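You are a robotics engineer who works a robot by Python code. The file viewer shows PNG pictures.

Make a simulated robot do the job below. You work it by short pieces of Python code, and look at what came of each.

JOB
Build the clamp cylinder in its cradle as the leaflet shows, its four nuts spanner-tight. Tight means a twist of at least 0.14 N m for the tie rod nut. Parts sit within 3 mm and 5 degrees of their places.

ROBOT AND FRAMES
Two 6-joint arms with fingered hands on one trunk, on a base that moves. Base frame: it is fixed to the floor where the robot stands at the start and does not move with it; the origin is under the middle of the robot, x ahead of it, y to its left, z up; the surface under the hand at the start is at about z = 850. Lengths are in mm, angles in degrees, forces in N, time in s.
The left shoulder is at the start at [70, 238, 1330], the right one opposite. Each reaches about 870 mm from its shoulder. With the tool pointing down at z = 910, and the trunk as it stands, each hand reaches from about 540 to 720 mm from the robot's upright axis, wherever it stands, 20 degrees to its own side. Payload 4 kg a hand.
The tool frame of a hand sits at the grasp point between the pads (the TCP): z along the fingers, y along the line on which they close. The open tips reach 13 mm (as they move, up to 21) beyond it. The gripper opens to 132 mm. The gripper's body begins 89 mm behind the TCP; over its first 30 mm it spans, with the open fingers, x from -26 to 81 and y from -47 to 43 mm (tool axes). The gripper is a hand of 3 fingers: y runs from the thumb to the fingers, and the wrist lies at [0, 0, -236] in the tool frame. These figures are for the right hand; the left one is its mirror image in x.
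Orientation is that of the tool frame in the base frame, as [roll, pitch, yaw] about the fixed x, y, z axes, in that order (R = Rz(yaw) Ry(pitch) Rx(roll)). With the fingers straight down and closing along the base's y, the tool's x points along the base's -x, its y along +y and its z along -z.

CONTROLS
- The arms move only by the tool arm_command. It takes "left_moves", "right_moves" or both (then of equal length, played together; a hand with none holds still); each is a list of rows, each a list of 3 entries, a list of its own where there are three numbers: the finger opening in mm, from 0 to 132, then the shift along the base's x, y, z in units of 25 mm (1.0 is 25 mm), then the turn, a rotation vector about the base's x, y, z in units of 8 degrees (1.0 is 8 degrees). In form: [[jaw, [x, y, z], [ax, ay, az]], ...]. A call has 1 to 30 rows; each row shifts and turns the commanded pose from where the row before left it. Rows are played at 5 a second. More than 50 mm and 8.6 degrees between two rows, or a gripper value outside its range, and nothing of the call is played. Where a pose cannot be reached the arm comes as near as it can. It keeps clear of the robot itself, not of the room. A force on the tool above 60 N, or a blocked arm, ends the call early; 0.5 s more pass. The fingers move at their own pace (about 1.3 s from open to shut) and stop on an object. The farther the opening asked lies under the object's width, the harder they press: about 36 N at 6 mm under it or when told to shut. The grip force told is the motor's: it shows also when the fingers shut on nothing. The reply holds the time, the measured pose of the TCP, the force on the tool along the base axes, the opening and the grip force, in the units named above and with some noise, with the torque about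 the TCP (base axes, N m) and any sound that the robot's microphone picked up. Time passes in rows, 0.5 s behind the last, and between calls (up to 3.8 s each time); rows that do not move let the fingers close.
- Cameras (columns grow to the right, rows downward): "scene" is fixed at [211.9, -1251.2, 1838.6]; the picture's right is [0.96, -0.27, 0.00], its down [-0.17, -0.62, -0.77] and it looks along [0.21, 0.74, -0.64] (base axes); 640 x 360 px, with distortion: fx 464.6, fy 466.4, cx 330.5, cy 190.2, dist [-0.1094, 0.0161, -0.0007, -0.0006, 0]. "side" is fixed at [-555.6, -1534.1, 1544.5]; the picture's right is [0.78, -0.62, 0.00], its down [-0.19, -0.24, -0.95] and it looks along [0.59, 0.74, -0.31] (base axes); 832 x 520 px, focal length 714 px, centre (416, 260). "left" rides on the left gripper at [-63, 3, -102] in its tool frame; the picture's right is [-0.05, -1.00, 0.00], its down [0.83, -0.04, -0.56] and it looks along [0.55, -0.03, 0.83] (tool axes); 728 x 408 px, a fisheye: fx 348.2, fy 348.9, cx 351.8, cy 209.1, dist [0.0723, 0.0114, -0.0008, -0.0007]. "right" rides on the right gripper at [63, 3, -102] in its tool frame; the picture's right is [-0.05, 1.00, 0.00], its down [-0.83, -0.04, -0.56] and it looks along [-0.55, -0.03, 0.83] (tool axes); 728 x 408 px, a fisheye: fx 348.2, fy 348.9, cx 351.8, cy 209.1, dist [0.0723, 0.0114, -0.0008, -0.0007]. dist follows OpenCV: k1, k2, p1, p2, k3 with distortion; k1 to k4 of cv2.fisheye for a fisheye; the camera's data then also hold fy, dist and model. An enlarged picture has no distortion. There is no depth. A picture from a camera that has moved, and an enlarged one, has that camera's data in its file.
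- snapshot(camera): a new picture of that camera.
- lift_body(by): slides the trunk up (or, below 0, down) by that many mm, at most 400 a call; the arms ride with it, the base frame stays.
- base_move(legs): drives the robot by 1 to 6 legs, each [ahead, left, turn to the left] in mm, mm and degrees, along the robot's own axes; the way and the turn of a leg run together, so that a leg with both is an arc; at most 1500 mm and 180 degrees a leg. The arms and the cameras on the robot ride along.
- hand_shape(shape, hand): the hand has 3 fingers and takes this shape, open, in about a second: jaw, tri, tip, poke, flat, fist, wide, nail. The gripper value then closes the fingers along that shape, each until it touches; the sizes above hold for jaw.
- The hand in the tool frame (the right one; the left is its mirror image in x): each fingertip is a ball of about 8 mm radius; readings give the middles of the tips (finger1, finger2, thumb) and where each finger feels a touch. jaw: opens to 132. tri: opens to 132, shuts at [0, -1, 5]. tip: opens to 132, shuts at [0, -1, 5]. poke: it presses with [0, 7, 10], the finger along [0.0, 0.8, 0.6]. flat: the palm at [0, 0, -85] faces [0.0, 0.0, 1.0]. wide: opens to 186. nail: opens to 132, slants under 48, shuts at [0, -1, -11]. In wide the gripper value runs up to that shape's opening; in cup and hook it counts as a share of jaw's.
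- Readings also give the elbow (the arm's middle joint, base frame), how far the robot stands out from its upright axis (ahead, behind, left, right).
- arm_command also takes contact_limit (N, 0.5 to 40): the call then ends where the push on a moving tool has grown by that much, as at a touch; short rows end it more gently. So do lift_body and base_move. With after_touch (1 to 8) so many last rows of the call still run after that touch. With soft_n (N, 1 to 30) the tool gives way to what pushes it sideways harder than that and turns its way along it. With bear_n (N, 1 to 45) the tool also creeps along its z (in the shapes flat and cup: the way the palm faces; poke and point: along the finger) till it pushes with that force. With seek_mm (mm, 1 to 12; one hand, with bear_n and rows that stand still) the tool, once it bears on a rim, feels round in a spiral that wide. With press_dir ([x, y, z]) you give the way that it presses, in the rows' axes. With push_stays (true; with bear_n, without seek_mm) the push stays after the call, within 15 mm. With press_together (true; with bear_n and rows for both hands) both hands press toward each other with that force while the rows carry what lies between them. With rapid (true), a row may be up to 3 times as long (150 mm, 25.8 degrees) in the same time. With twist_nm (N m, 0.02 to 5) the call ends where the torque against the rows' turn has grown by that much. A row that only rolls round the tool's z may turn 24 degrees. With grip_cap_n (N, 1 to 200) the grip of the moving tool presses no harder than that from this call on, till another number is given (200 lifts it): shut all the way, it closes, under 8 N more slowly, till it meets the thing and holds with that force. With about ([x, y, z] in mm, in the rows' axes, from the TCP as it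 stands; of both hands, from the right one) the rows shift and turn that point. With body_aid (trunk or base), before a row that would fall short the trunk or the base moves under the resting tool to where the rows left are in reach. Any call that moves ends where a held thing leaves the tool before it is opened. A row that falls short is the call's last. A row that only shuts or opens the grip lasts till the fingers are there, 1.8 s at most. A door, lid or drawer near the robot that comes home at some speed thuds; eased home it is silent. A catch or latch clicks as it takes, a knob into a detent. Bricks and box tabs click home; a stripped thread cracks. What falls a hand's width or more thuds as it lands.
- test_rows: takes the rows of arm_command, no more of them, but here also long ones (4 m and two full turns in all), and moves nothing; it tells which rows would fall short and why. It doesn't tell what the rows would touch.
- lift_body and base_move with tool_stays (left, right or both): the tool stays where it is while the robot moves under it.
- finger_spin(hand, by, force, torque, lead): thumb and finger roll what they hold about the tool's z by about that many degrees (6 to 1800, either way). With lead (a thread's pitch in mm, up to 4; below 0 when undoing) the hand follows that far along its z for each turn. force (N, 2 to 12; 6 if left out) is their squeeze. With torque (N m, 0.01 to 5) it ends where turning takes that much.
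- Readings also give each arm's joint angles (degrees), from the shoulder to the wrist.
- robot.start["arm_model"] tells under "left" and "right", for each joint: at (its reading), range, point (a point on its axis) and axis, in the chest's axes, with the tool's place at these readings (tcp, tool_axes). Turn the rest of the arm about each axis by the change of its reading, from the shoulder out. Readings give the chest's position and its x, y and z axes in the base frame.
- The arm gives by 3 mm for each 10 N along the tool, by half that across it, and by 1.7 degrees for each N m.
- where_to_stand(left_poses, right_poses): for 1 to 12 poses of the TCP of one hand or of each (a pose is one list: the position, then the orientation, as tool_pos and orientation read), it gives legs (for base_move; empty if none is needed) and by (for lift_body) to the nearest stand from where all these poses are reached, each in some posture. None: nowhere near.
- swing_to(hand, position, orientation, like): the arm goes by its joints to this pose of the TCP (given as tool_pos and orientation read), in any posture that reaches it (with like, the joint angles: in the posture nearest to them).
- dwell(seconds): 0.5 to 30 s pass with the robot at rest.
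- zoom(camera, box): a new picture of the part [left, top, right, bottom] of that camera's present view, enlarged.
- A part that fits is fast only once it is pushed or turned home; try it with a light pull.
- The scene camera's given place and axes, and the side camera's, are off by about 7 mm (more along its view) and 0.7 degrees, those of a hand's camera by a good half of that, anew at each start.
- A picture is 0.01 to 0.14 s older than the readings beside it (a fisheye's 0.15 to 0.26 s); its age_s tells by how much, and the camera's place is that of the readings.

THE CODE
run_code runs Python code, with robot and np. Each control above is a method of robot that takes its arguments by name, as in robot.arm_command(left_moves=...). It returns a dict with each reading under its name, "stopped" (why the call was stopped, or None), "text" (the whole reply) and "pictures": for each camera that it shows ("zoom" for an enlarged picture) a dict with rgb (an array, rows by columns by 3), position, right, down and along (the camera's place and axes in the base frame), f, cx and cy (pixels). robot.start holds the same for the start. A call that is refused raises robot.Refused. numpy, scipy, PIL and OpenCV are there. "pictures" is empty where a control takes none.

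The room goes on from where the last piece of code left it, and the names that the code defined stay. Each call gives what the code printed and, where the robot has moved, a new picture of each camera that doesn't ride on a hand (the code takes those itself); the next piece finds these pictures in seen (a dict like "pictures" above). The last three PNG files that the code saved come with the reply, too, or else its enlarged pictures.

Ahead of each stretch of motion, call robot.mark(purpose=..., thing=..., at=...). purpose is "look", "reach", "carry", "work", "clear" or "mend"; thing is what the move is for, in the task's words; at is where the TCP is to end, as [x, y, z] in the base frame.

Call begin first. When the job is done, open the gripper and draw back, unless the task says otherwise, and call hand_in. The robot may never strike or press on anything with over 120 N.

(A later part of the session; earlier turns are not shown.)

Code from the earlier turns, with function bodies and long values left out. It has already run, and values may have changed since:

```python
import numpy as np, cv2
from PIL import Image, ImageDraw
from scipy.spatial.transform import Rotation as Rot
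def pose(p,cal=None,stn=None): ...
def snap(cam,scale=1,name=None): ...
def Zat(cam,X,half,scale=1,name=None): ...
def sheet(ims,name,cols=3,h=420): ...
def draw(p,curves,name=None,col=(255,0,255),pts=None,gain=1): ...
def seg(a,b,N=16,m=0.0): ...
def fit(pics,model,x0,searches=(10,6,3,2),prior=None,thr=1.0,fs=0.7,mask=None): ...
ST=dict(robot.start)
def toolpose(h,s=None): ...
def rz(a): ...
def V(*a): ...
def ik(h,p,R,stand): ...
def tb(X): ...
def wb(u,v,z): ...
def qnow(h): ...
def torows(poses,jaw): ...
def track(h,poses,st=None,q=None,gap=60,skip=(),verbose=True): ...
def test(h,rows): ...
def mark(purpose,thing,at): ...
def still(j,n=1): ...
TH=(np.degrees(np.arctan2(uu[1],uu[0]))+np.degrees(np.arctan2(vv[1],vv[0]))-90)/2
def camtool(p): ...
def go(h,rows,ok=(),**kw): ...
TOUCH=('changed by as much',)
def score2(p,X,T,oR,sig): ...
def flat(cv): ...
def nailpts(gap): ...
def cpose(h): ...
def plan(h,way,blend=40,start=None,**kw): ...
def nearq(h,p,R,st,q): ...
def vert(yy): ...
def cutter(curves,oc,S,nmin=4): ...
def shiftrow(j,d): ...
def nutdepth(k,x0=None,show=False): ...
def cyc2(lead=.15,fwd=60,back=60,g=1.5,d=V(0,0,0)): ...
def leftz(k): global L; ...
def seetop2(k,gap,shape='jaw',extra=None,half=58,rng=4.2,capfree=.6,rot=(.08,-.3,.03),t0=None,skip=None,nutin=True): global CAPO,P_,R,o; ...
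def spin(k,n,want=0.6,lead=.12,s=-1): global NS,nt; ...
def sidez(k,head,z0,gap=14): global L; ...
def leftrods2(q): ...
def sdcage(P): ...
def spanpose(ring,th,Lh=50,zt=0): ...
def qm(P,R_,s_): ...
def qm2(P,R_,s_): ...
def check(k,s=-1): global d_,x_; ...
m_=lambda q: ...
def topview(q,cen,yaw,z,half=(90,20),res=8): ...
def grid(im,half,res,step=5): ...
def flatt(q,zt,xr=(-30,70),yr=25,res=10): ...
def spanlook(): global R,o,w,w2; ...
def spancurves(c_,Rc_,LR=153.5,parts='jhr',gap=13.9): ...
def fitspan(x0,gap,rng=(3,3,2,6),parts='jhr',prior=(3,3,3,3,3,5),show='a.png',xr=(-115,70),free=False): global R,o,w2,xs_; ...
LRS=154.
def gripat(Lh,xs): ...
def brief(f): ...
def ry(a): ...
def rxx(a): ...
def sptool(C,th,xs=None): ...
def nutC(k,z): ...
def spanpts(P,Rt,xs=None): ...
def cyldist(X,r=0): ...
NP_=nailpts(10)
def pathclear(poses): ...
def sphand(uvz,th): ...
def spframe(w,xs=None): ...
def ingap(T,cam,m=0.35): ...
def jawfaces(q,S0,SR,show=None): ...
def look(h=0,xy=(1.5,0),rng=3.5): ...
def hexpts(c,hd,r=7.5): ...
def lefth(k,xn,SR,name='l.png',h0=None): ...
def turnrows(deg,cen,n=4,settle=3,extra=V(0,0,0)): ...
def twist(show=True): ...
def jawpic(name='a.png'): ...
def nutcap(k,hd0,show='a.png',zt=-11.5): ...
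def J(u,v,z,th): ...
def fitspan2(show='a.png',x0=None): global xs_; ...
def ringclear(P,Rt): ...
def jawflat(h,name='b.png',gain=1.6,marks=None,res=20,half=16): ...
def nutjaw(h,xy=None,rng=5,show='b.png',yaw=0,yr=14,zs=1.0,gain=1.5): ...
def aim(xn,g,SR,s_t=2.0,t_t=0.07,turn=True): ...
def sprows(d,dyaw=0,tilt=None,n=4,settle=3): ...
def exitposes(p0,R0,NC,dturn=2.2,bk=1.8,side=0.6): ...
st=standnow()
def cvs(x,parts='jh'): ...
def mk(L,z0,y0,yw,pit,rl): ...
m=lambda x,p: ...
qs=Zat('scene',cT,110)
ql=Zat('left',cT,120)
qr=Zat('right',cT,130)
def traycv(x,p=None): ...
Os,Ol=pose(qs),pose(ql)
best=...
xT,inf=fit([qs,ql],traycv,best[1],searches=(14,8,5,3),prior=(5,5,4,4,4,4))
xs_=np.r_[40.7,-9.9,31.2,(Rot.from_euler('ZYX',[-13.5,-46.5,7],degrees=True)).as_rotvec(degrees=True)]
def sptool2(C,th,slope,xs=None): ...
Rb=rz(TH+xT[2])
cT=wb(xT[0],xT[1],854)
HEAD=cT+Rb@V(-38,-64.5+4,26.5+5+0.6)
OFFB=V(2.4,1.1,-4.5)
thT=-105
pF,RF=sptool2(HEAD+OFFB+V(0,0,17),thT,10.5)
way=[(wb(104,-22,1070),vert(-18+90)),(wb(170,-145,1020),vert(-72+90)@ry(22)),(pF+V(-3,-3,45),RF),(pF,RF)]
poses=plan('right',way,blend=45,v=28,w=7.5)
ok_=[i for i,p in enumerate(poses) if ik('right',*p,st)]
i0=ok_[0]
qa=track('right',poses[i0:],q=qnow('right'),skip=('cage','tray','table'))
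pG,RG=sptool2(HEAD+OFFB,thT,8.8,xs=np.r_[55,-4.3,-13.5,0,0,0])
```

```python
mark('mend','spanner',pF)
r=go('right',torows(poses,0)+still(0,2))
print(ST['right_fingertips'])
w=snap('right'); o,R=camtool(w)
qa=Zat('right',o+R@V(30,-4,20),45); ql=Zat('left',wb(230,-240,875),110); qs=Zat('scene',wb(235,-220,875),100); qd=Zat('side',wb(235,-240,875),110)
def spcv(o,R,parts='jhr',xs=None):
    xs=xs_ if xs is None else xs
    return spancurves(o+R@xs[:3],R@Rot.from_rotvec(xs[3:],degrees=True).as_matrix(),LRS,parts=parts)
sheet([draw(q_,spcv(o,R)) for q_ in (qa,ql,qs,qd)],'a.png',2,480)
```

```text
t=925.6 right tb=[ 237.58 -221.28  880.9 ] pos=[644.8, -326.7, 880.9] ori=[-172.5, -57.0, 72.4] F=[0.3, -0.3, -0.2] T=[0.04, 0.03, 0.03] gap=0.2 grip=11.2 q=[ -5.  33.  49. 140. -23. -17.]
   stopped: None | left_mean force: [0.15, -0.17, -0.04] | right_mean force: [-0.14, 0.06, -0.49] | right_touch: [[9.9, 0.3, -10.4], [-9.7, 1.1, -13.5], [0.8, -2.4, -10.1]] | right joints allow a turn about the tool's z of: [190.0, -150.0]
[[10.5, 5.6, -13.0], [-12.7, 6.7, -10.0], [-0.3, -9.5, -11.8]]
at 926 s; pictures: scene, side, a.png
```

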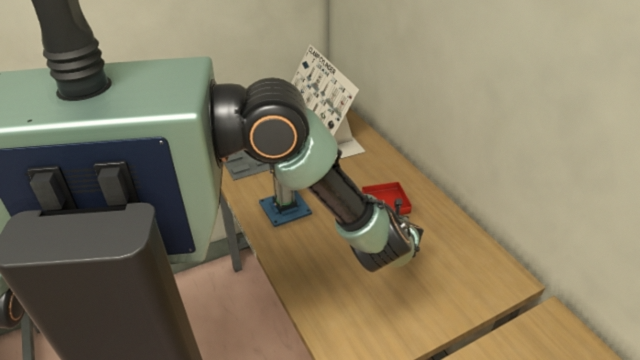

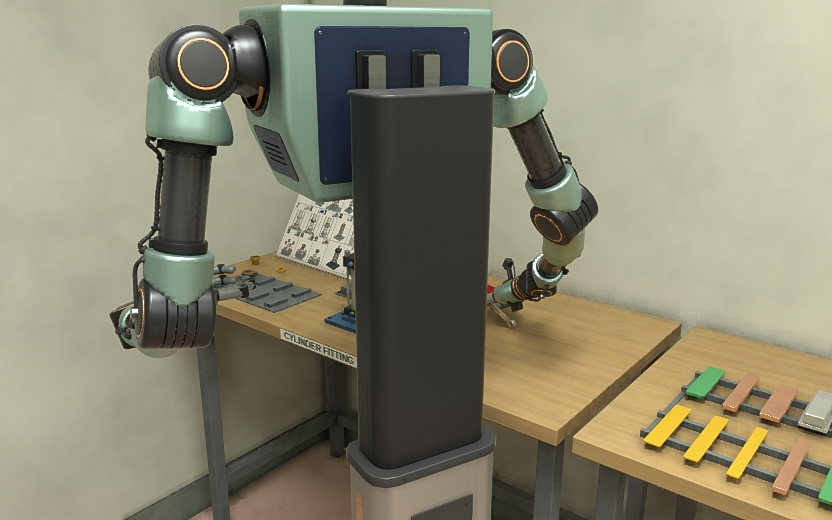

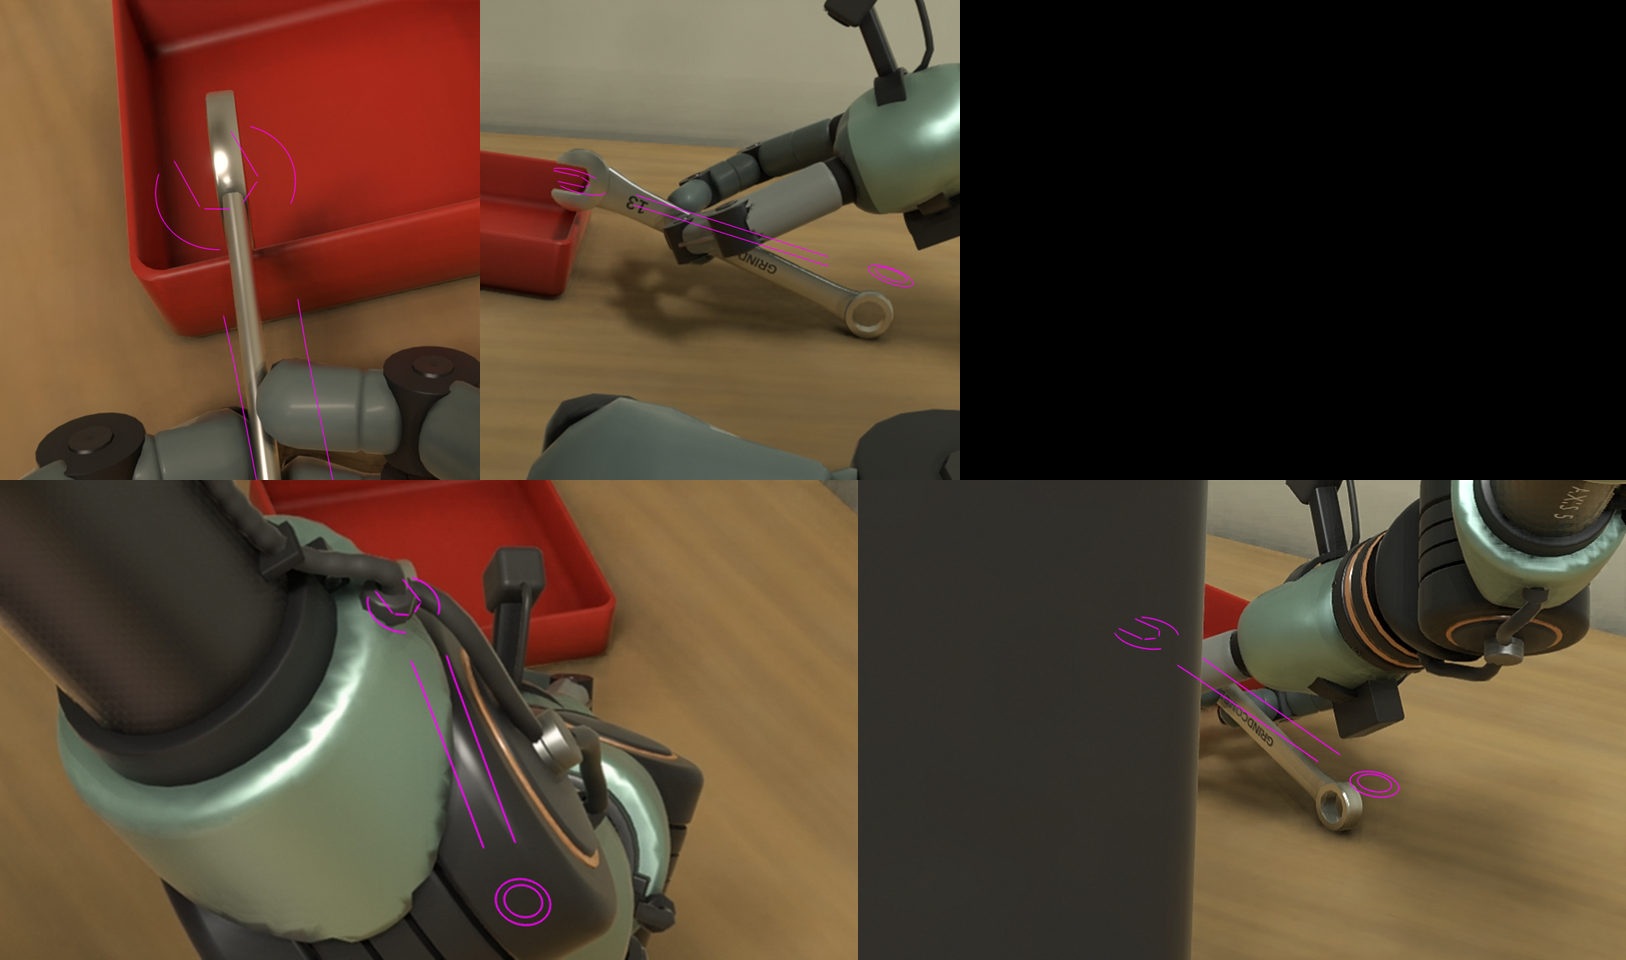

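```python
w=snap('right'); o,R=camtool(w)
qa=Zat('right',o+R@V(25,0,10),55); ql=Zat('left',wb(232,-240,878),95); qd=Zat('side',wb(215,-300,870),60)
o,R=camtool(qa)
def outline(o_,R_,z=0.0):
    a=np.radians(np.arange(20,300,6)); 
    cv=spancurves(o_,R_,LRS,parts='jhr'); return cv
def mk2(x):
    Rs=Rot.from_euler('YXZ',[x[3],x[4],x[5]],degrees=True)
    return np.r_[x[:3],Rs.as_rotvec(degrees=True)]
Ol=pose(ql); S=nailpts(1); S=np.c_[o+S[:,:3]@R.T,S[:,3]+4]
x0=np.r_[45,-3.5,26,-38,-90,0]
cut=cutter(spcv(o,R,xs=mk2(x0)),Ol[0],S)
m=lambda x,p:cut(spcv(o,R,xs=mk2(x)))
cand=[]
for pit in np.arange(-46,-30,1.0):
    for L in np.arange(52,70,1.5):
        for z0 in np.arange(-20,-3,1.5):
            x=np.r_[L*np.cos(np.radians(pit)),-3.5,z0-L*np.sin(np.radians(pit)),pit,-90,0]
            X,T=flat(m(x,None)); cand.append((score2(ql,X,T,Ol,2),x))
cand.sort(key=lambda c:-c[0]); x=cand[0][1]
x,inf=fit([ql],m,x,searches=(6,4,3),prior=(3,0.3,3,3,1,1)); print(x.round(1),inf['med'])
xE=mk2(x)
sheet([draw(qa,spcv(o,R,xs=xE)),draw(ql,m(x,0)),draw(qd,spcv(o,R,xs=xE))],'a.png',3,440)
Rs=Rot.from_rotvec(xE[3:],degrees=True).as_matrix()
for nm,p in (('head',V(0,0,2.5)),('ring',V(-LRS,2.7,2.5))): print(nm,tb(o+R@(xE[:3]+Rs@p)))
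print(tb(o),tb(cpose('right')[0]))
```

```text
[ 40.   -5.2  32.8 -42.1 -90.9  -0. ] 0.8501207447709358
head [ 256.97 -177.42  896.45]
ring [ 194.51 -313.32  859.66]
[ 238.62 -223.2   880.56] [ 237.47 -221.29  881.5 ]
at 926 s; pictures: scene, side, a.png
```

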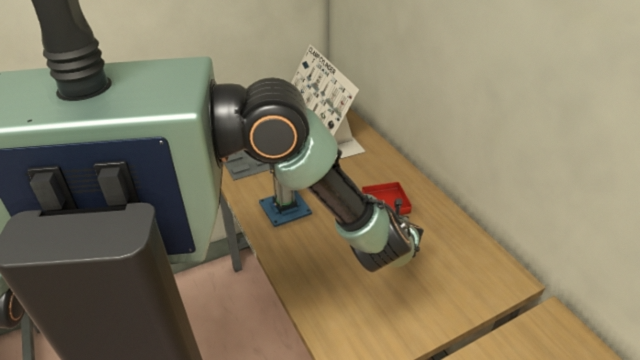

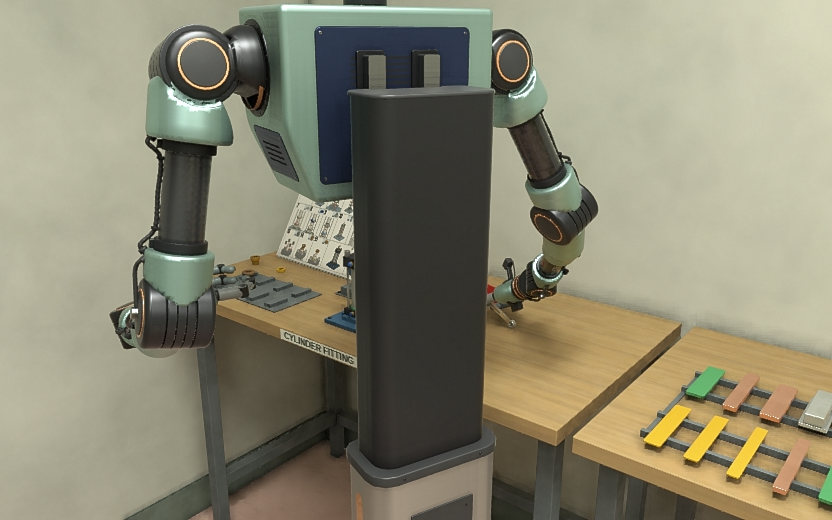

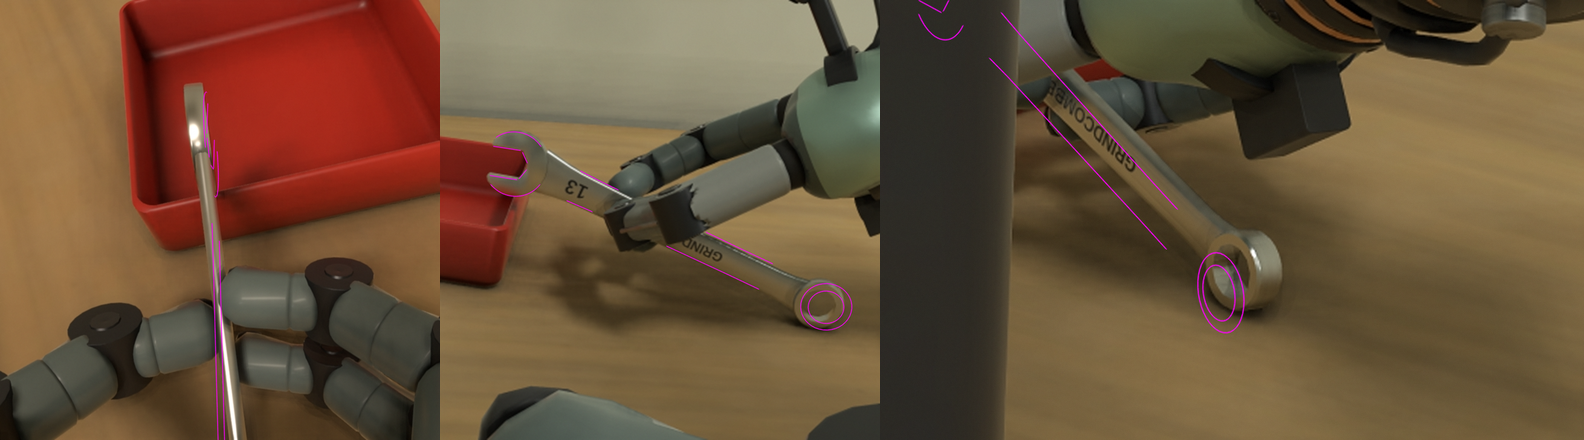

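```python
def mk3(x):
    Rs=Rot.from_euler('YZX',[x[3],x[5],x[4]],degrees=True)
    return np.r_[x[:3],Rs.as_rotvec(degrees=True)]
def edgeon(xs):
    Rs=Rot.from_rotvec(xs[3:],degrees=True).as_matrix(); cv=[]
    xh=np.linspace(-48,-20,20)
    for z in (0.8,4.2): cv.append(np.c_[xh,0*xh+9.6,0*xh+z])
    a=np.radians(np.linspace(45,130,20))
    for z in (0,5): cv.append(np.c_[15*np.cos(a),15*np.sin(a),0*a+z])
    xh=np.linspace(-100,-82,12)
    for z in (0.8,4.2): cv.append(np.c_[xh,0*xh+9.0,0*xh+z])
    return [o+(xs[:3]+c@Rs.T)@R.T for c in cv]
Od=pose(qd)
def m3(x,p):
    xs=mk3(x)
    if p is qa: return edgeon(xs)
    if p is ql: return [c+x[6]*V(-0.2,0.98,0)+V(0,0,x[7]) for c in cut(spcv(o,R,xs=xs))]
    cv=spcv(o,R,xs=xs,parts='hr'); d=x[8]*V(0.78,-0.62,0)+V(0,0,x[9])
    return [c[:30]+d if i<2 else c+d for i,c in enumerate(cv)]
best=(-1,None); OA=pose(qa)
for y in np.arange(-13,-3,0.7):
    for yw in np.arange(-8,1,0.7):
        x=np.r_[40,y,32.8,-42,-90,yw,0,0,0,0]; X,T=flat(m3(x,qa)); sc=score2(qa,X,T,OA,2)
        if sc>best[0]: best=(sc,x)
x=best[1]; print(x)
for q_,i in ((ql,6),(qd,8)):
    best=(-1,None); O_=pose(q_)
    for a in np.arange(-8,8.1,0.7):
        for b in np.arange(-8,8.1,0.7):
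            y=x.copy(); y[i]=a; y[i+1]=b; X,T=flat(m3(y,q_)); sc=score2(q_,X,T,O_,2)
            if sc>best[0]: best=(sc,y)
    x=best[1]
x,inf=fit([qa,ql,qd],m3,x,searches=(8,5,4,3),prior=(3,3,3,3,4,3,2,2,2,2)); print(x.round(1),inf['med'])
xE=mk3(x)
sheet([draw(q_,m3(x,q_)) for q_ in (qa,ql,qd)],'a.png',3,440)
Rs=Rot.from_rotvec(xE[3:],degrees=True).as_matrix()
for nm,p in (('head',V(0,0,2.5)),('ring',V(-LRS,2.7,2.5))): print(nm,tb(o+R@(xE[:3]+Rs@p)))
print('normal',(R@Rs)[:,2])
```

```text
[ 40.   -9.5  32.8 -42.  -90.   -5.9   0.    0.    0.    0. ]
[ 42.5 -10.2  32.6 -41.  -86.9  -6.3   2.   -0.7  -5.3   4.1] 0.848015214317356
head [ 253.08 -174.11  898.92]
ring [ 206.84 -315.25  858.13]
normal [ 0.99 -0.07 -0.09]
at 926 s; pictures: a.png
```

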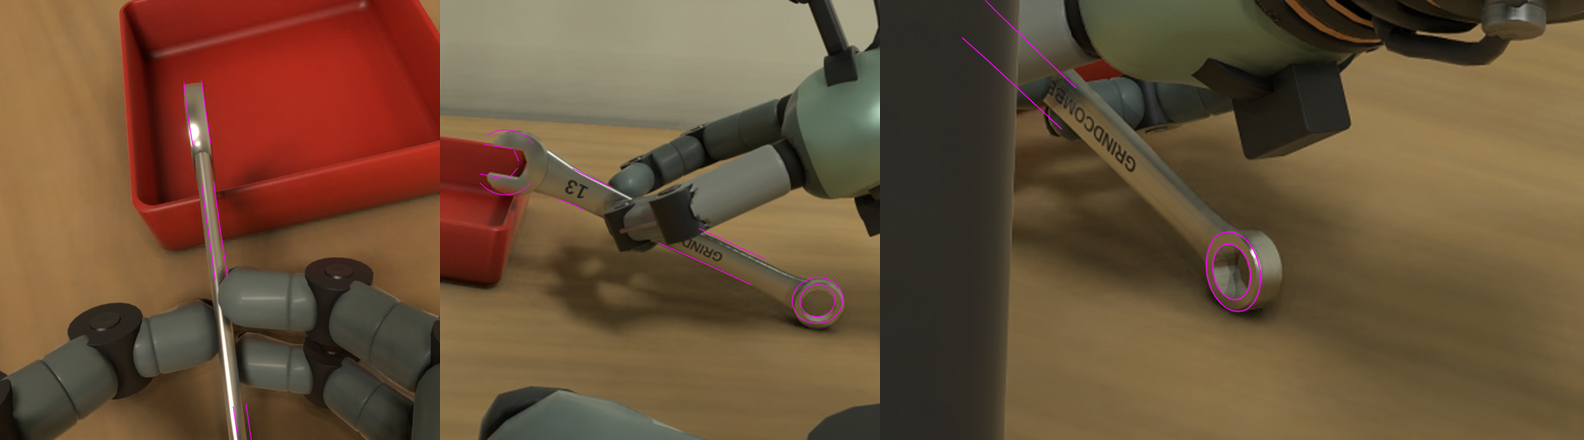

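```python
qr=Zat('right',wb(275,-160,875),75); o,R=camtool(qr)
def tr2(x,p=None,hh=26.5):
    Rb=rz(TH+x[2]); c=wb(x[0],x[1],x[3])
    A=lambda a,b,z:c+Rb@V(a,b,z)
    cv=[seg(A(-35,-x[4],hh),A(30,-x[4],hh),30),seg(A(-x[4],-56,hh),A(-x[4],40,hh),30),seg(A(-35,-x[4],0.8),A(25,-x[4],0.8),30),seg(A(-x[4]+2.5,-50,hh),A(-x[4]+2.5,40,hh),30),seg(A(-35,-x[4]+2.5,hh),A(30,-x[4]+2.5,hh),30),seg(A(-50,x[4],hh),A(20,x[4],hh),30)]
    return cv
best=(-1,None); Or=pose(qr)
for du in np.arange(-8,8.1,1.5):
    for dv in np.arange(-8,8.1,1.5):
        for z in (846,849,852):
            x=np.r_[300+du,-127+dv,-15,z,64.5]; X,T=flat(tr2(x)); sc=score2(qr,X,T,Or,2.5)
            if sc>best[0]: best=(sc,x)
xR,inf=fit([qr],tr2,best[1],searches=(8,5,3),prior=(3,3,2,3,0.5)); print(xR.round(1),inf['med'])
Image.fromarray(draw(qr,tr2(xR),gain=1.2)).save('a.png')
```

```text
[ 298.9 -132.5  -14.7  856.2   63. ] 0.33425303132331463
at 926 s; pictures: a.png
```

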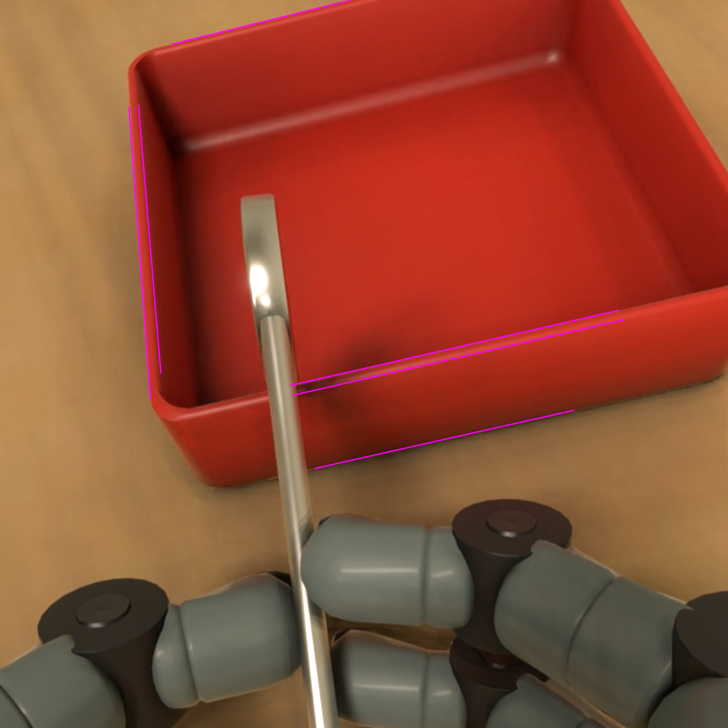

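```python
oc=pose(qr)[0]; cc=wb(xR[0],xR[1],xR[3]); kk=(848.5-oc[2])/(xR[3]-oc[2]); c2=tb(oc+(cc-oc)*kk); print(kk,c2,xR[4]*kk,26.5*kk)
TRc=V(c2[0],c2[1],848.5); TRh=xR[4]*kk; TRz=848.5+26.5*kk; Rb=rz(TH+xR[2]); cT=wb(*TRc)
Rs=Rot.from_rotvec(xE[3:],degrees=True).as_matrix()
hd=o+R@(xE[:3]+Rs@V(0,0,2.5)); print('head in tray frame',(Rb.T@(hd-cT)).round(1),'rim',TRh,TRz)
def leanpose(tx,ty,th,roll,lift=0):
    """head's lowest point on the rim at tray coordinates tx,ty; ring on the bench"""
    a=np.radians(np.arange(0,360,10))
    head=np.r_[np.c_[15*np.cos(a),15*np.sin(a),0*a],np.c_[15*np.cos(a),15*np.sin(a),0*a+5]]
    ring=np.r_[np.c_[-154+10.7*np.cos(a),2.7+10.7*np.sin(a),0*a-1.8],np.c_[-154+10.7*np.cos(a),2.7+10.7*np.sin(a),0*a+6.8]]
    sl=10
    for i in range(5):
        Rsp=vert(th+90)@ry(sl)@rxx(roll); H=head@Rsp.T; G=ring@Rsp.T
        low=H[H[:,2].argmin()]; sl+=np.degrees(((TRz-848.5)-(low[2]-G[:,2].min()))/154)
    C=cT+Rb@V(tx,ty,0); C[2]=TRz+lift; C=C-low
    Rt=Rsp@Rs.T
    return C-Rt@xE[:3],Rt,sl
def handlow(P,Rt,gap):
    S=nailpts(gap); X=P+S[:,:3]@Rt.T; return (X[:,2]-S[:,3]).min()-848.5
q0=qnow('right')
for th,tx,ty in ((-108,-42,-TRh+2),(-120,-42,-TRh+2),(-130,-45,-TRh+2),(-150,-TRh+2,-45),(-165,-TRh+2,-40)):
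    for roll in (-62,-55):
        P,Rt,sl=leanpose(tx,ty,th,roll)
        out=[]
        for z in (1492,1420):
            q=nearq('right',P,Rt,(st[0],st[1],st[2],z),q0); out.append(None if q is None else np.round(q).astype(int).tolist())
        print(th,roll,round(sl,1),tb(P).round(),'low closed/open',round(handlow(P,Rt,2),1),round(handlow(P,Rt,24),1),round(handlow(P,Rt,36),1),out)
```

```text
1.05941510951306 [ 302.76 -124.13  848.5 ] 66.69858606215615 28.07450040209609
head in tray frame [-35.3 -61.   50.4] rim 66.69858606215615 876.5745004020961
Traceback (most recent call last):
  File "code373", line 25, in <module>
    q=nearq('right',P,Rt,(st[0],st[1],st[2],z),q0); out.append(None if q is None else np.round(q).astype(int).tolist())
  File "code169", line 2, in nearq
    so=[s+360*np.round((q-s)/360) for s in ik(h,p,R,st)]; return min(so,key=lambda s:np.abs(s-q).sum())
                                                                 ~~~^^^^^^^^^^^^^^^^^^^^^^^^^^^^^^^^^^^
ValueError: min() iterable argument is empty
at 926 s; pictures: none, as the robot has not moved
```

```python
def nq(P,Rt,z,q0):
    try: return np.round(nearq('right',P,Rt,(st[0],st[1],st[2],z),q0)).astype(int).tolist()
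    except ValueError: return None
for th,tx,ty in ((-108,-42,-TRh+1),(-120,-42,-TRh+1),(-130,-48,-TRh+1),(-150,-TRh+1,-45),(-165,-TRh+1,-40)):
    for roll in (-65,-55):
        P,Rt,sl=leanpose(tx,ty,th,roll)
        print(th,roll,round(sl,1),tb(P).round(),'low',round(handlow(P,Rt,2),1),round(handlow(P,Rt,24),1),round(handlow(P,Rt,36),1),[nq(P,Rt,z,q0) for z in (1492,1420)])
```

```text
-108 -65 12.6 [ 233. -229.  876.] low 5.9 1.6 -0.7 [None, [-9, 44, 56, 127, -37, 20]]
-108 -55 12.3 [ 235. -229.  875.] low 1.0 -4.9 -8.1 [None, [1, 43, 41, 127, -53, 19]]
-120 -65 12.6 [ 223. -225.  876.] low 5.9 1.6 -0.7 [[-3, 34, 45, 133, -29, 9], [-17, 43, 70, 123, -19, 33]]
-120 -55 12.3 [ 225. -226.  875.] low 1.0 -4.9 -8.1 [[8, 34, 24, 134, -47, 6], [-12, 43, 60, 134, -32, 27]]
-130 -65 12.6 [ 209. -219.  876.] low 5.9 1.6 -0.7 [[-9, 31, 57, 132, -13, 15], [-20, 40, 79, 73, -7, 87]]
-130 -55 12.3 [ 211. -220.  875.] low 1.0 -4.9 -8.1 [[-5, 32, 47, 141, -27, 12], [-18, 41, 72, 132, -16, 35]]
-150 -65 12.6 [ 184. -181.  876.] low 5.9 1.6 -0.7 [[-7, 20, 66, 138, 13, 11], [-15, 26, 86, 160, 26, -6]]
-150 -55 12.3 [ 185. -183.  875.] low 1.0 -4.9 -8.1 [[-8, 22, 62, 87, 3, 70], [-16, 29, 83, 163, 14, 1]]
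-165 -65 12.6 [ 179. -164.  876.] low 5.9 1.6 -0.7 [[-1, 13, 63, 127, 29, 22], [-8, 16, 84, 145, 40, 5]]
-165 -55 12.3 [ 180. -166.  875.] low 1.0 -4.9 -8.1 [[-4, 15, 62, 118, 20, 41], [-11, 20, 83, 145, 30, 16]]
at 926 s; pictures: none, as the robot has not moved
```

```python
p0,R0=cpose('right')
P,Rt,sl=leanpose(-43,-TRh+4,-119,-65,lift=0)
oo=tb(o)-tb(toolpose('right')[0]); print('camtool-reading',oo)
way=[(p0+V(0,0,4),R0),(P+V(0,0,4.5),Rt)]
poses=plan('right',way,blend=3,v=6,w=5); qa=track('right',poses,skip=('cage','tray','table'))
xs_=xE
a=np.radians(np.arange(0,360,20)); ringp=np.r_[np.c_[-154+10.7*np.cos(a),2.7+10.7*np.sin(a),0*a-1.8],np.c_[-154+10.7*np.cos(a),2.7+10.7*np.sin(a),0*a+6.8]]
print([round((p+(xE[:3]+ringp@Rs.T)@Q.T)[:,2].min()-848.5,1) for p,Q in poses])
mark('mend','spanner',P)
r=go('right',torows(poses,0))
r=go('right',[shiftrow(0,V(0,0,-1.1)) for i in range(7)],ok=TOUCH,contact_limit=1.5)
print(tb(cpose('right')[0]),tb(P))
w=snap('right'); o,R=camtool(w)
qa=Zat('right',o+R@V(25,0,10),55); ql=Zat('left',wb(215,-240,870),95); qd=Zat('side',wb(180,-300,865),60)
sheet([qa['rgb'],ql['rgb'],qd['rgb']],'a.png',3,440)
```

```text
camtool-reading [ 1.04 -1.92 -0.34]
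  7 rows; q min [ -5.  33.  46. 131. -30. -17.] max [ -3.  34.  49. 140. -23.  10.] end [ -3.  34.  46. 131. -30.  10.] margin 24.4 max step 6.7 clear (135, 'nuts/finger')
[np.float64(-0.8), np.float64(1.0), np.float64(3.1), np.float64(2.9), np.float64(3.1), np.float64(3.6), np.float64(4.2), np.float64(4.5)]
t=927.4 right tb=[ 223.14 -222.17  880.5 ] pos=[630.9, -330.7, 880.5] ori=[-145.4, -46.5, 45.6] F=[-0.3, -0.5, -0.5] T=[0.01, 0.05, 0.0] gap=0.2 grip=10.8 q=[ -5.  35.  47. 132. -30.  11.]
   stopped: None | right_touch: [[9.5, 0.7, -9.5], [-10.5, 1.0, -12.6], [1.0, -3.3, -10.3]] | right joints allow a turn about the tool's z of: [160.0, -180.0]
t=929.2 right tb=[ 223.91 -221.94  876.8 ] pos=[631.6, -330.3, 876.8] ori=[-145.5, -46.5, 45.6] F=[0.1, 0.3, -0.4] T=[0.05, -0.01, 0.0] gap=0.2 grip=11.6 q=[ -4.  34.  45. 132. -31.   9.]
   stopped: stopped in row 6 (right hand): the force on the tool changed by as much as was asked; the commanded pose now lies on the row's line, as far along as the tool got | right_touch: [[10.6, 0.9, -10.2], [-9.5, 2.1, -13.0], [3.0, -2.4, -7.9]] | right joints allow a turn about the tool's z of: [160.0, -180.0] | stopped in row 6 (right hand): the force on the tool changed by as much as was asked; the commanded pose now lies on the row's line, as far along as the tool got
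[ 223.33 -222.65  875.82] [ 223.51 -222.13  875.91]
at 929 s; pictures: scene, side, a.png
```

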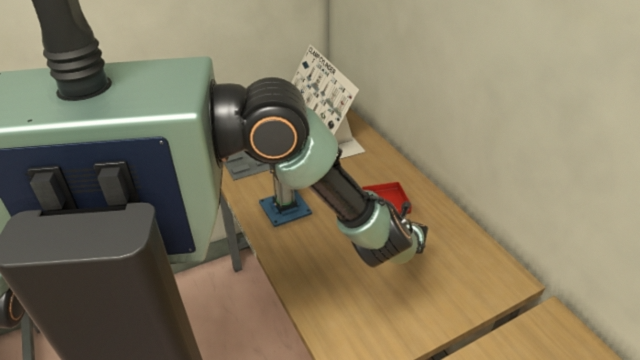

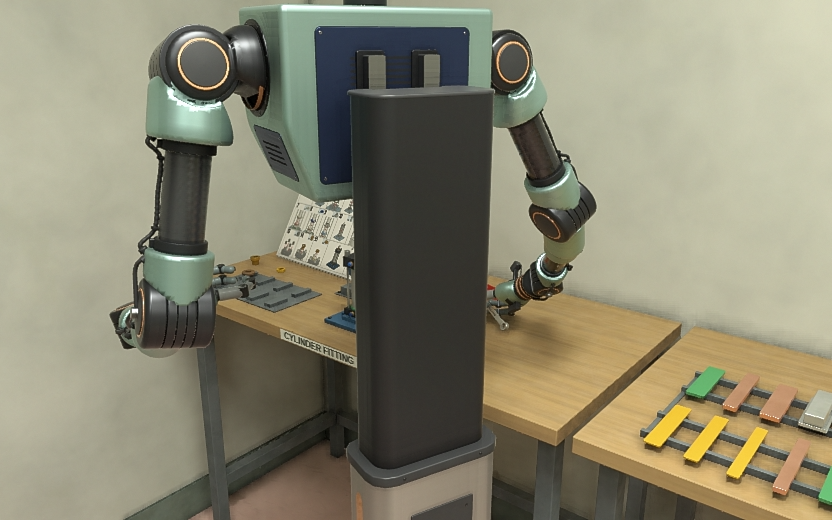

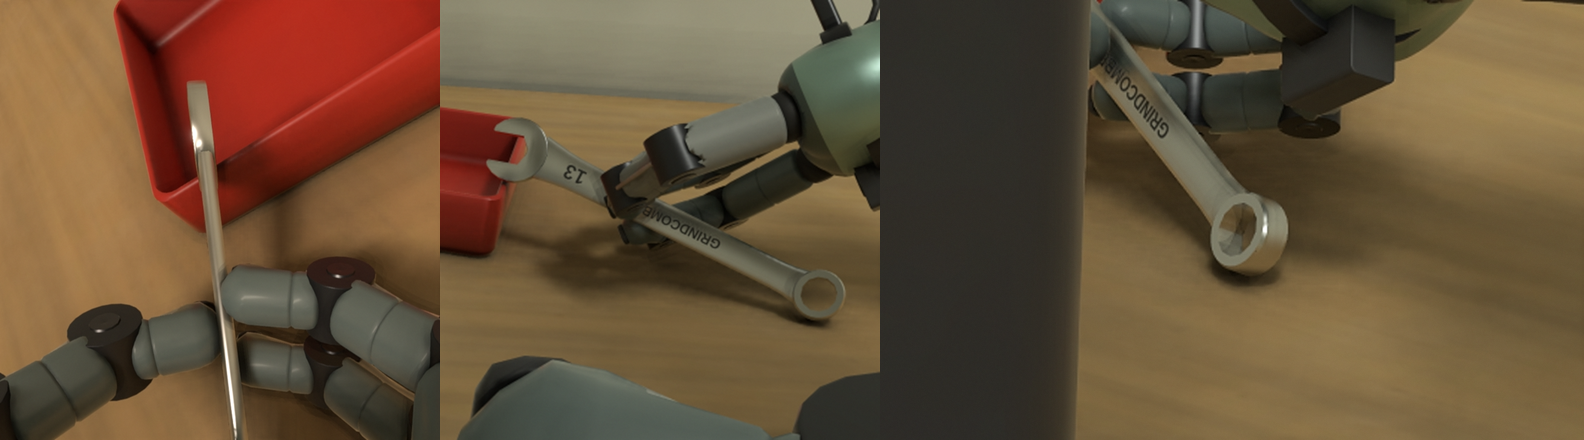

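```python
hd=o+R@(xE[:3]+Rs@V(0,0,2.5)); print('head in tray frame',(Rb.T@(hd-cT)).round(1))
ql=Zat('left',hd+V(0,0,-5),40); qa=Zat('right',hd+V(0,0,-8),32)
rim=[seg(cT+Rb@V(-60,-TRh,TRz-848.5),cT+Rb@V(20,-TRh,TRz-848.5),20),seg(cT+Rb@V(-TRh,-60,TRz-848.5),cT+Rb@V(-TRh,20,TRz-848.5),20)]
sheet([np.clip(ql['rgb']*1.4,0,255).astype(np.uint8),draw(qa,rim+edgeon(xE),gain=1.3)],'a.png',2,620)
```

```text
head in tray frame [-37.9 -66.7  42.3]
at 929 s; pictures: a.png
```

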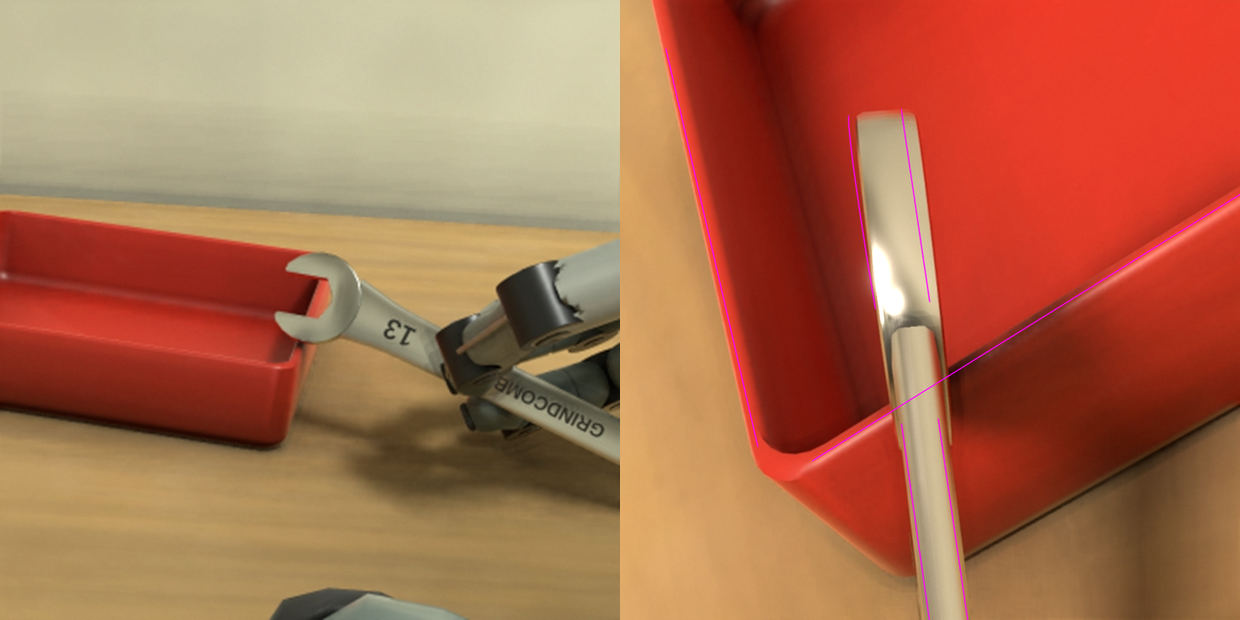

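```python
p0,R0=cpose('right'); f=rz(TH+61)@V(1,0,0)
ps=[(p0+f*a+V(0,0,z),R0) for a,z in ((0,0),(0.5,2.2),(4,3.2),(9,3.0),(12,2.0))]
mark('mend','spanner',p0+f*12+V(0,0,-1.5))
r=go('right',torows(ps,0))
r=go('right',[shiftrow(0,V(0,0,-0.9)) for i in range(5)],ok=TOUCH,contact_limit=1.5)
print(tb(cpose('right')[0]))
w=snap('right'); o,R=camtool(w); hd=o+R@(xE[:3]+Rs@V(0,0,2.5))
ql=Zat('left',hd+V(0,0,-5),40); qd=Zat('side',wb(185,-290,865),50)
sheet([np.clip(ql['rgb']*1.4,0,255).astype(np.uint8),qd['rgb']],'a.png',2,520)
```

```text
t=930.5 right tb=[ 230.52 -211.52  878.9 ] pos=[635.8, -318.7, 878.9] ori=[-145.3, -46.7, 45.6] F=[0.4, 0.2, 0.0] T=[0.02, 0.03, -0.01] gap=0.2 grip=11.0 q=[ -1.  34.  43. 130. -31.  10.]
   stopped: None | right_touch: [[10.1, 0.6, -9.5], [-8.3, 1.3, -13.4], [1.1, -3.8, -9.8]] | right joints allow a turn about the tool's z of: [160.0, -180.0]
t=933.0 right tb=[ 230.2  -212.06  874.8 ] pos=[635.6, -319.3, 874.8] ori=[-145.3, -46.7, 45.6] F=[-0.8, 1.1, -0.3] T=[0.08, -0.03, -0.01] gap=0.2 grip=11.0 q=[  0.  34.  40. 131. -32.   8.]
   stopped: stopped in row 5 (right hand): the force on the tool changed by as much as was asked; the commanded pose now lies on the row's line, as far along as the tool got | right_touch: [[10.2, 1.2, -10.5], [-10.2, 2.3, -13.0], [1.8, -2.9, -8.0]] | right joints allow a turn about the tool's z of: [160.0, -180.0] | stopped in row 5 (right hand): the force on the tool changed by as much as was asked; the commanded pose now lies on the row's line, as far along as the tool got
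[ 229.48 -212.5   873.69]
at 933 s; pictures: scene, side, a.png
```

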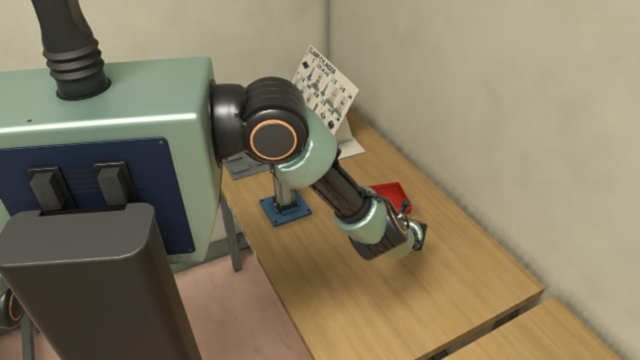

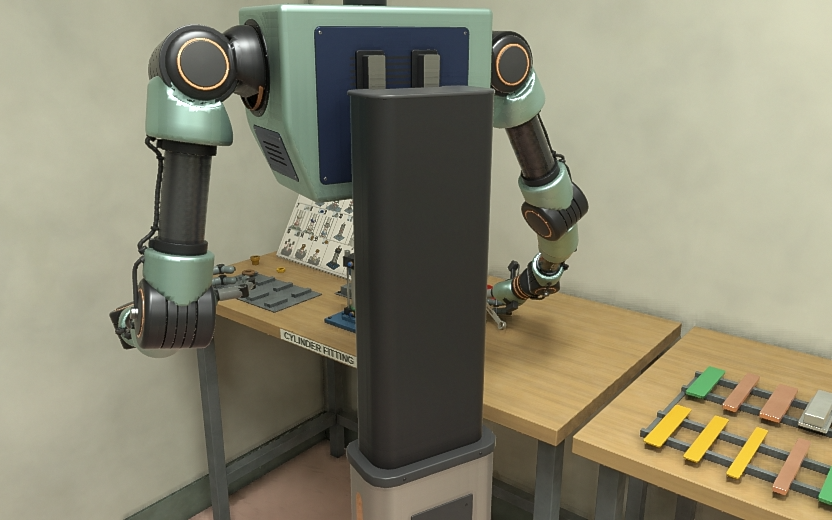

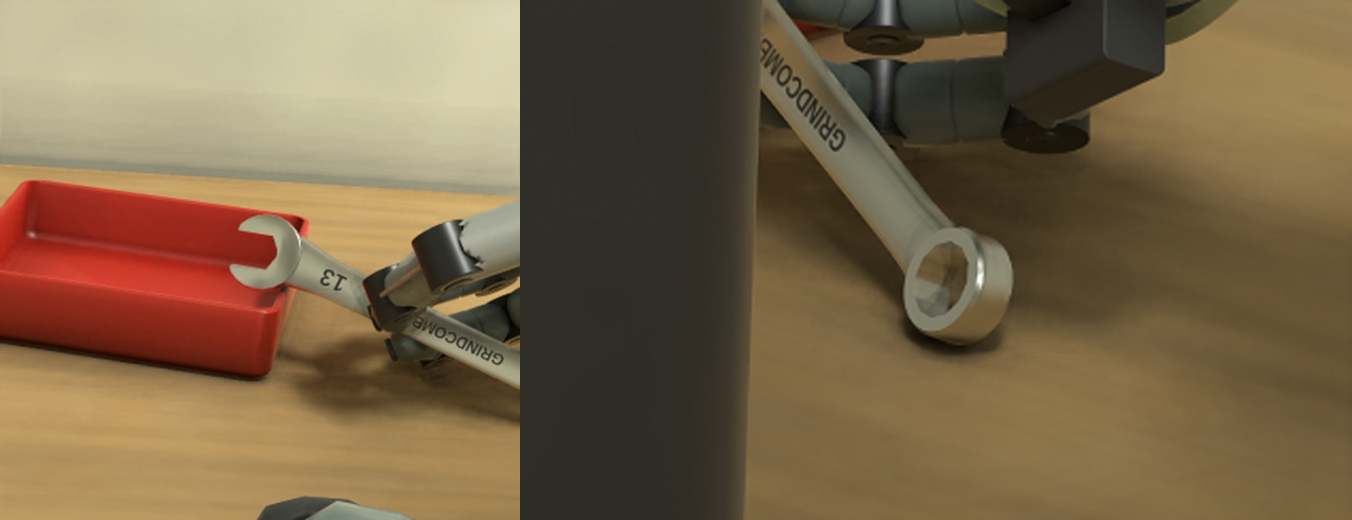

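```python
p0,R0=cpose('right'); ax=R0@Rs[:,0]; G=p0+R0@V(0,-1,-11); sd=rz(TH-29)@V(1,0,0)
ps=[(p0,R0)]; gaps=[]
for gp,a,s,z in ((6,0,0,0),(11,0,0,0),(17,1,0.5,0),(25,5,2,0.3),(34,11,4,0.6),(42,17,6,0.8),(46,21,7,1.0),(46,22,7,1.0)):
    Q=Rot.from_rotvec(-ax*a,degrees=True).as_matrix(); ps.append((G+Q@(p0-G)+sd*s+V(0,0,z),Q@R0)); gaps.append(gp)
print([round(handlow(P,Rt,g_),1) for (P,Rt),g_ in zip(ps[1:],gaps)], (ps[-1][1])[:,1])
rows=torows(ps,0)
for rw,g_ in zip(rows,gaps): rw[0]=float(g_)
mark('mend','spanner',ps[-1][0])
r=go('right',rows+still(46,2))
w=snap('right'); o,R=camtool(w)
qa=Zat('right',o+R@V(20,0,5),60); ql=Zat('left',wb(222,-230,868),90)
sheet([qa['rgb'],np.clip(ql['rgb']*1.3,0,255).astype(np.uint8)],'a.png',2,600)
```

```text
[np.float64(2.7), np.float64(1.7), np.float64(1.1), np.float64(2.4), np.float64(5.8), np.float64(10.1), np.float64(12.6), np.float64(13.2)] [ 0.92 -0.38 -0.03]
t=935.7 right tb=[ 239.26 -218.78  875.5 ] pos=[645.9, -323.9, 875.5] ori=[-177.1, -53.6, 65.3] F=[-0.5, 0.0, -0.7] T=[-0.02, -0.02, 0.01] gap=47.4 grip=0.0 q=[ -8.  31.  58. 108.  -6.  19.]
   stopped: None | left_mean force: [-0.1, -0.3, 0.14] | right_mean force: [-0.01, 0.17, -0.26] | right joints allow a turn about the tool's z of: [160.0, -200.0]
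at 936 s; pictures: scene, side, a.png
```

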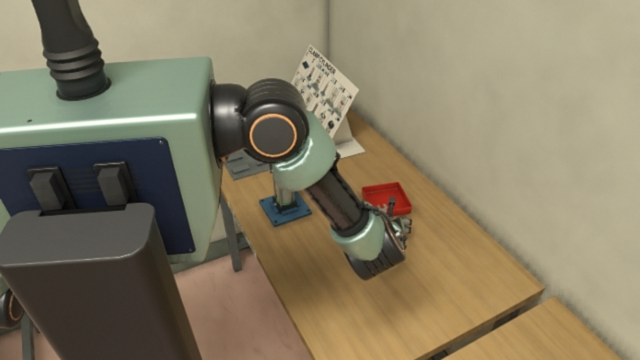

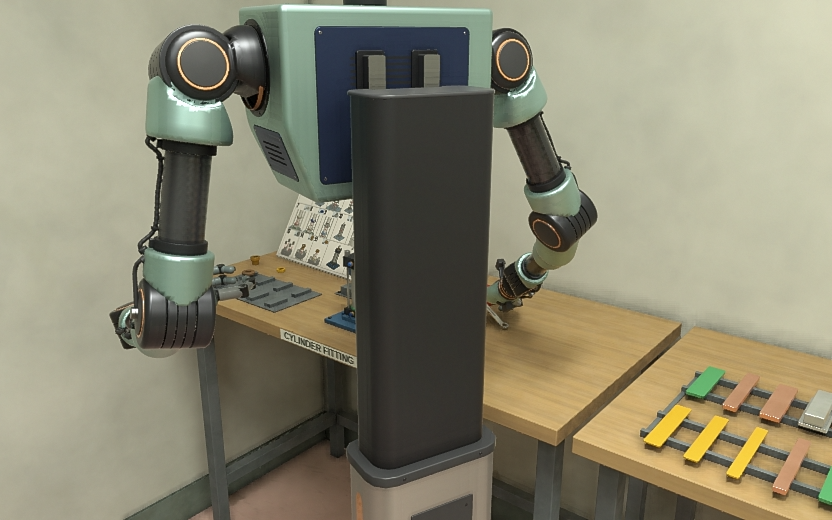

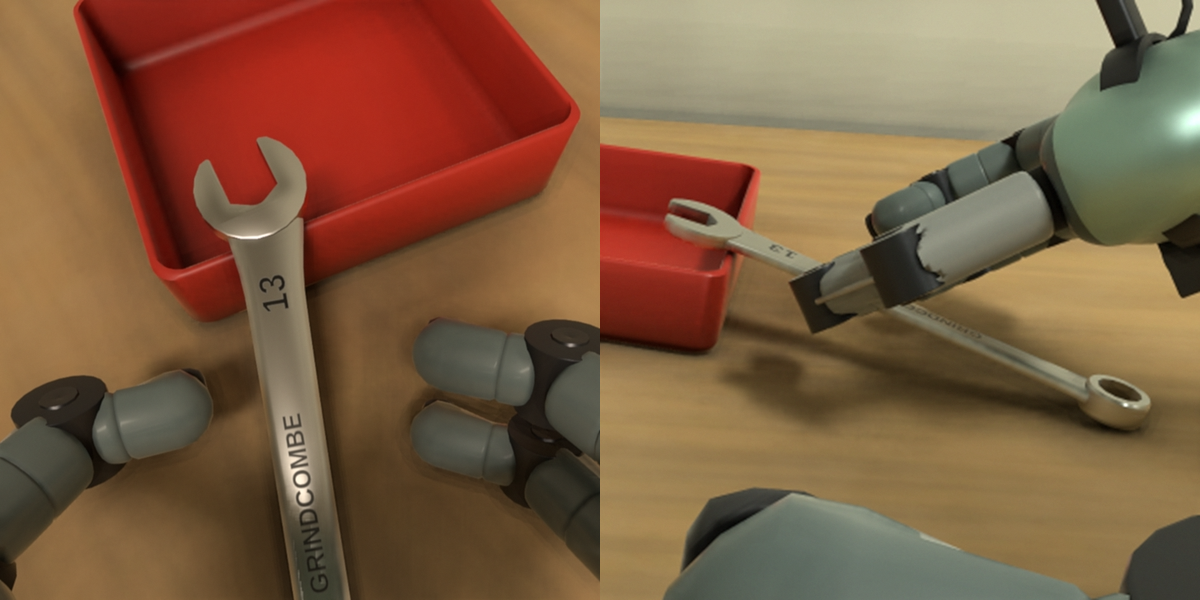

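```python
w=snap('right'); o,R=camtool(w)
qa=Zat('right',o+R@V(30,-4,20),42); qb=Zat('right',o+R@V(-25,0,-25),40); ql=Zat('left',wb(222,-230,868),90); qd=Zat('side',wb(190,-285,865),50)
o,R=camtool(qa)
def wsp(x):
    return wb(x[0],x[1],x[2]),vert(x[3]+90)@ry(x[4])@rxx(x[5])
S=nailpts(47); S=np.c_[o+S[:,:3]@R.T,S[:,3]+3]
x0=np.r_[256,-166,884,-119,11,2,0,0,0,0]
cutl=cutter(spancurves(*wsp(x0),LRS),pose(ql)[0],S)
def m4(x,p):
    C,Rw=wsp(x)
    if p is ql: return [c+x[6]*V(-0.2,0.98,0)+V(0,0,x[7]) for c in spancurves(C,Rw,LRS,parts='r')+spancurves(C,Rw,LRS,parts='j')[-2:]]
    if p is qd: return [c+x[8]*V(0.78,-0.62,0)+V(0,0,x[9]) for c in spancurves(C,Rw,LRS,parts='r')]
    return spancurves(C,Rw,LRS,parts='jh')
OA,OB=pose(qa),pose(qb); cand=[]
for du in np.arange(-9,9.1,1.5):
    for dv in np.arange(-9,9.1,1.5):
        for th in np.arange(-124,-113,1.5):
            x=x0+np.r_[du,dv,0,0,0,0,0,0,0,0]; x[3]=th; X,T=flat(m4(x,qa)); cand.append((score2(qa,X,T,OA,4)+score2(qb,X,T,OB,4),x))
cand.sort(key=lambda c:-c[0])
x,inf=fit([qa,qb],m4,cand[0][1],searches=(12,8,5,3),prior=(3,3,3,3,1,3,1,1,1,1)); print(x.round(1),inf['med'])
sheet([draw(q_,m4(x,q_)) for q_ in (qa,qb,ql,qd)],'a.png',4,380)
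xW=x
```

```text
[ 257.3 -168.8  887.7 -118.    12.     2.9    0.     0.     0.     0. ] 0.38522708536622985
at 936 s; pictures: a.png
```

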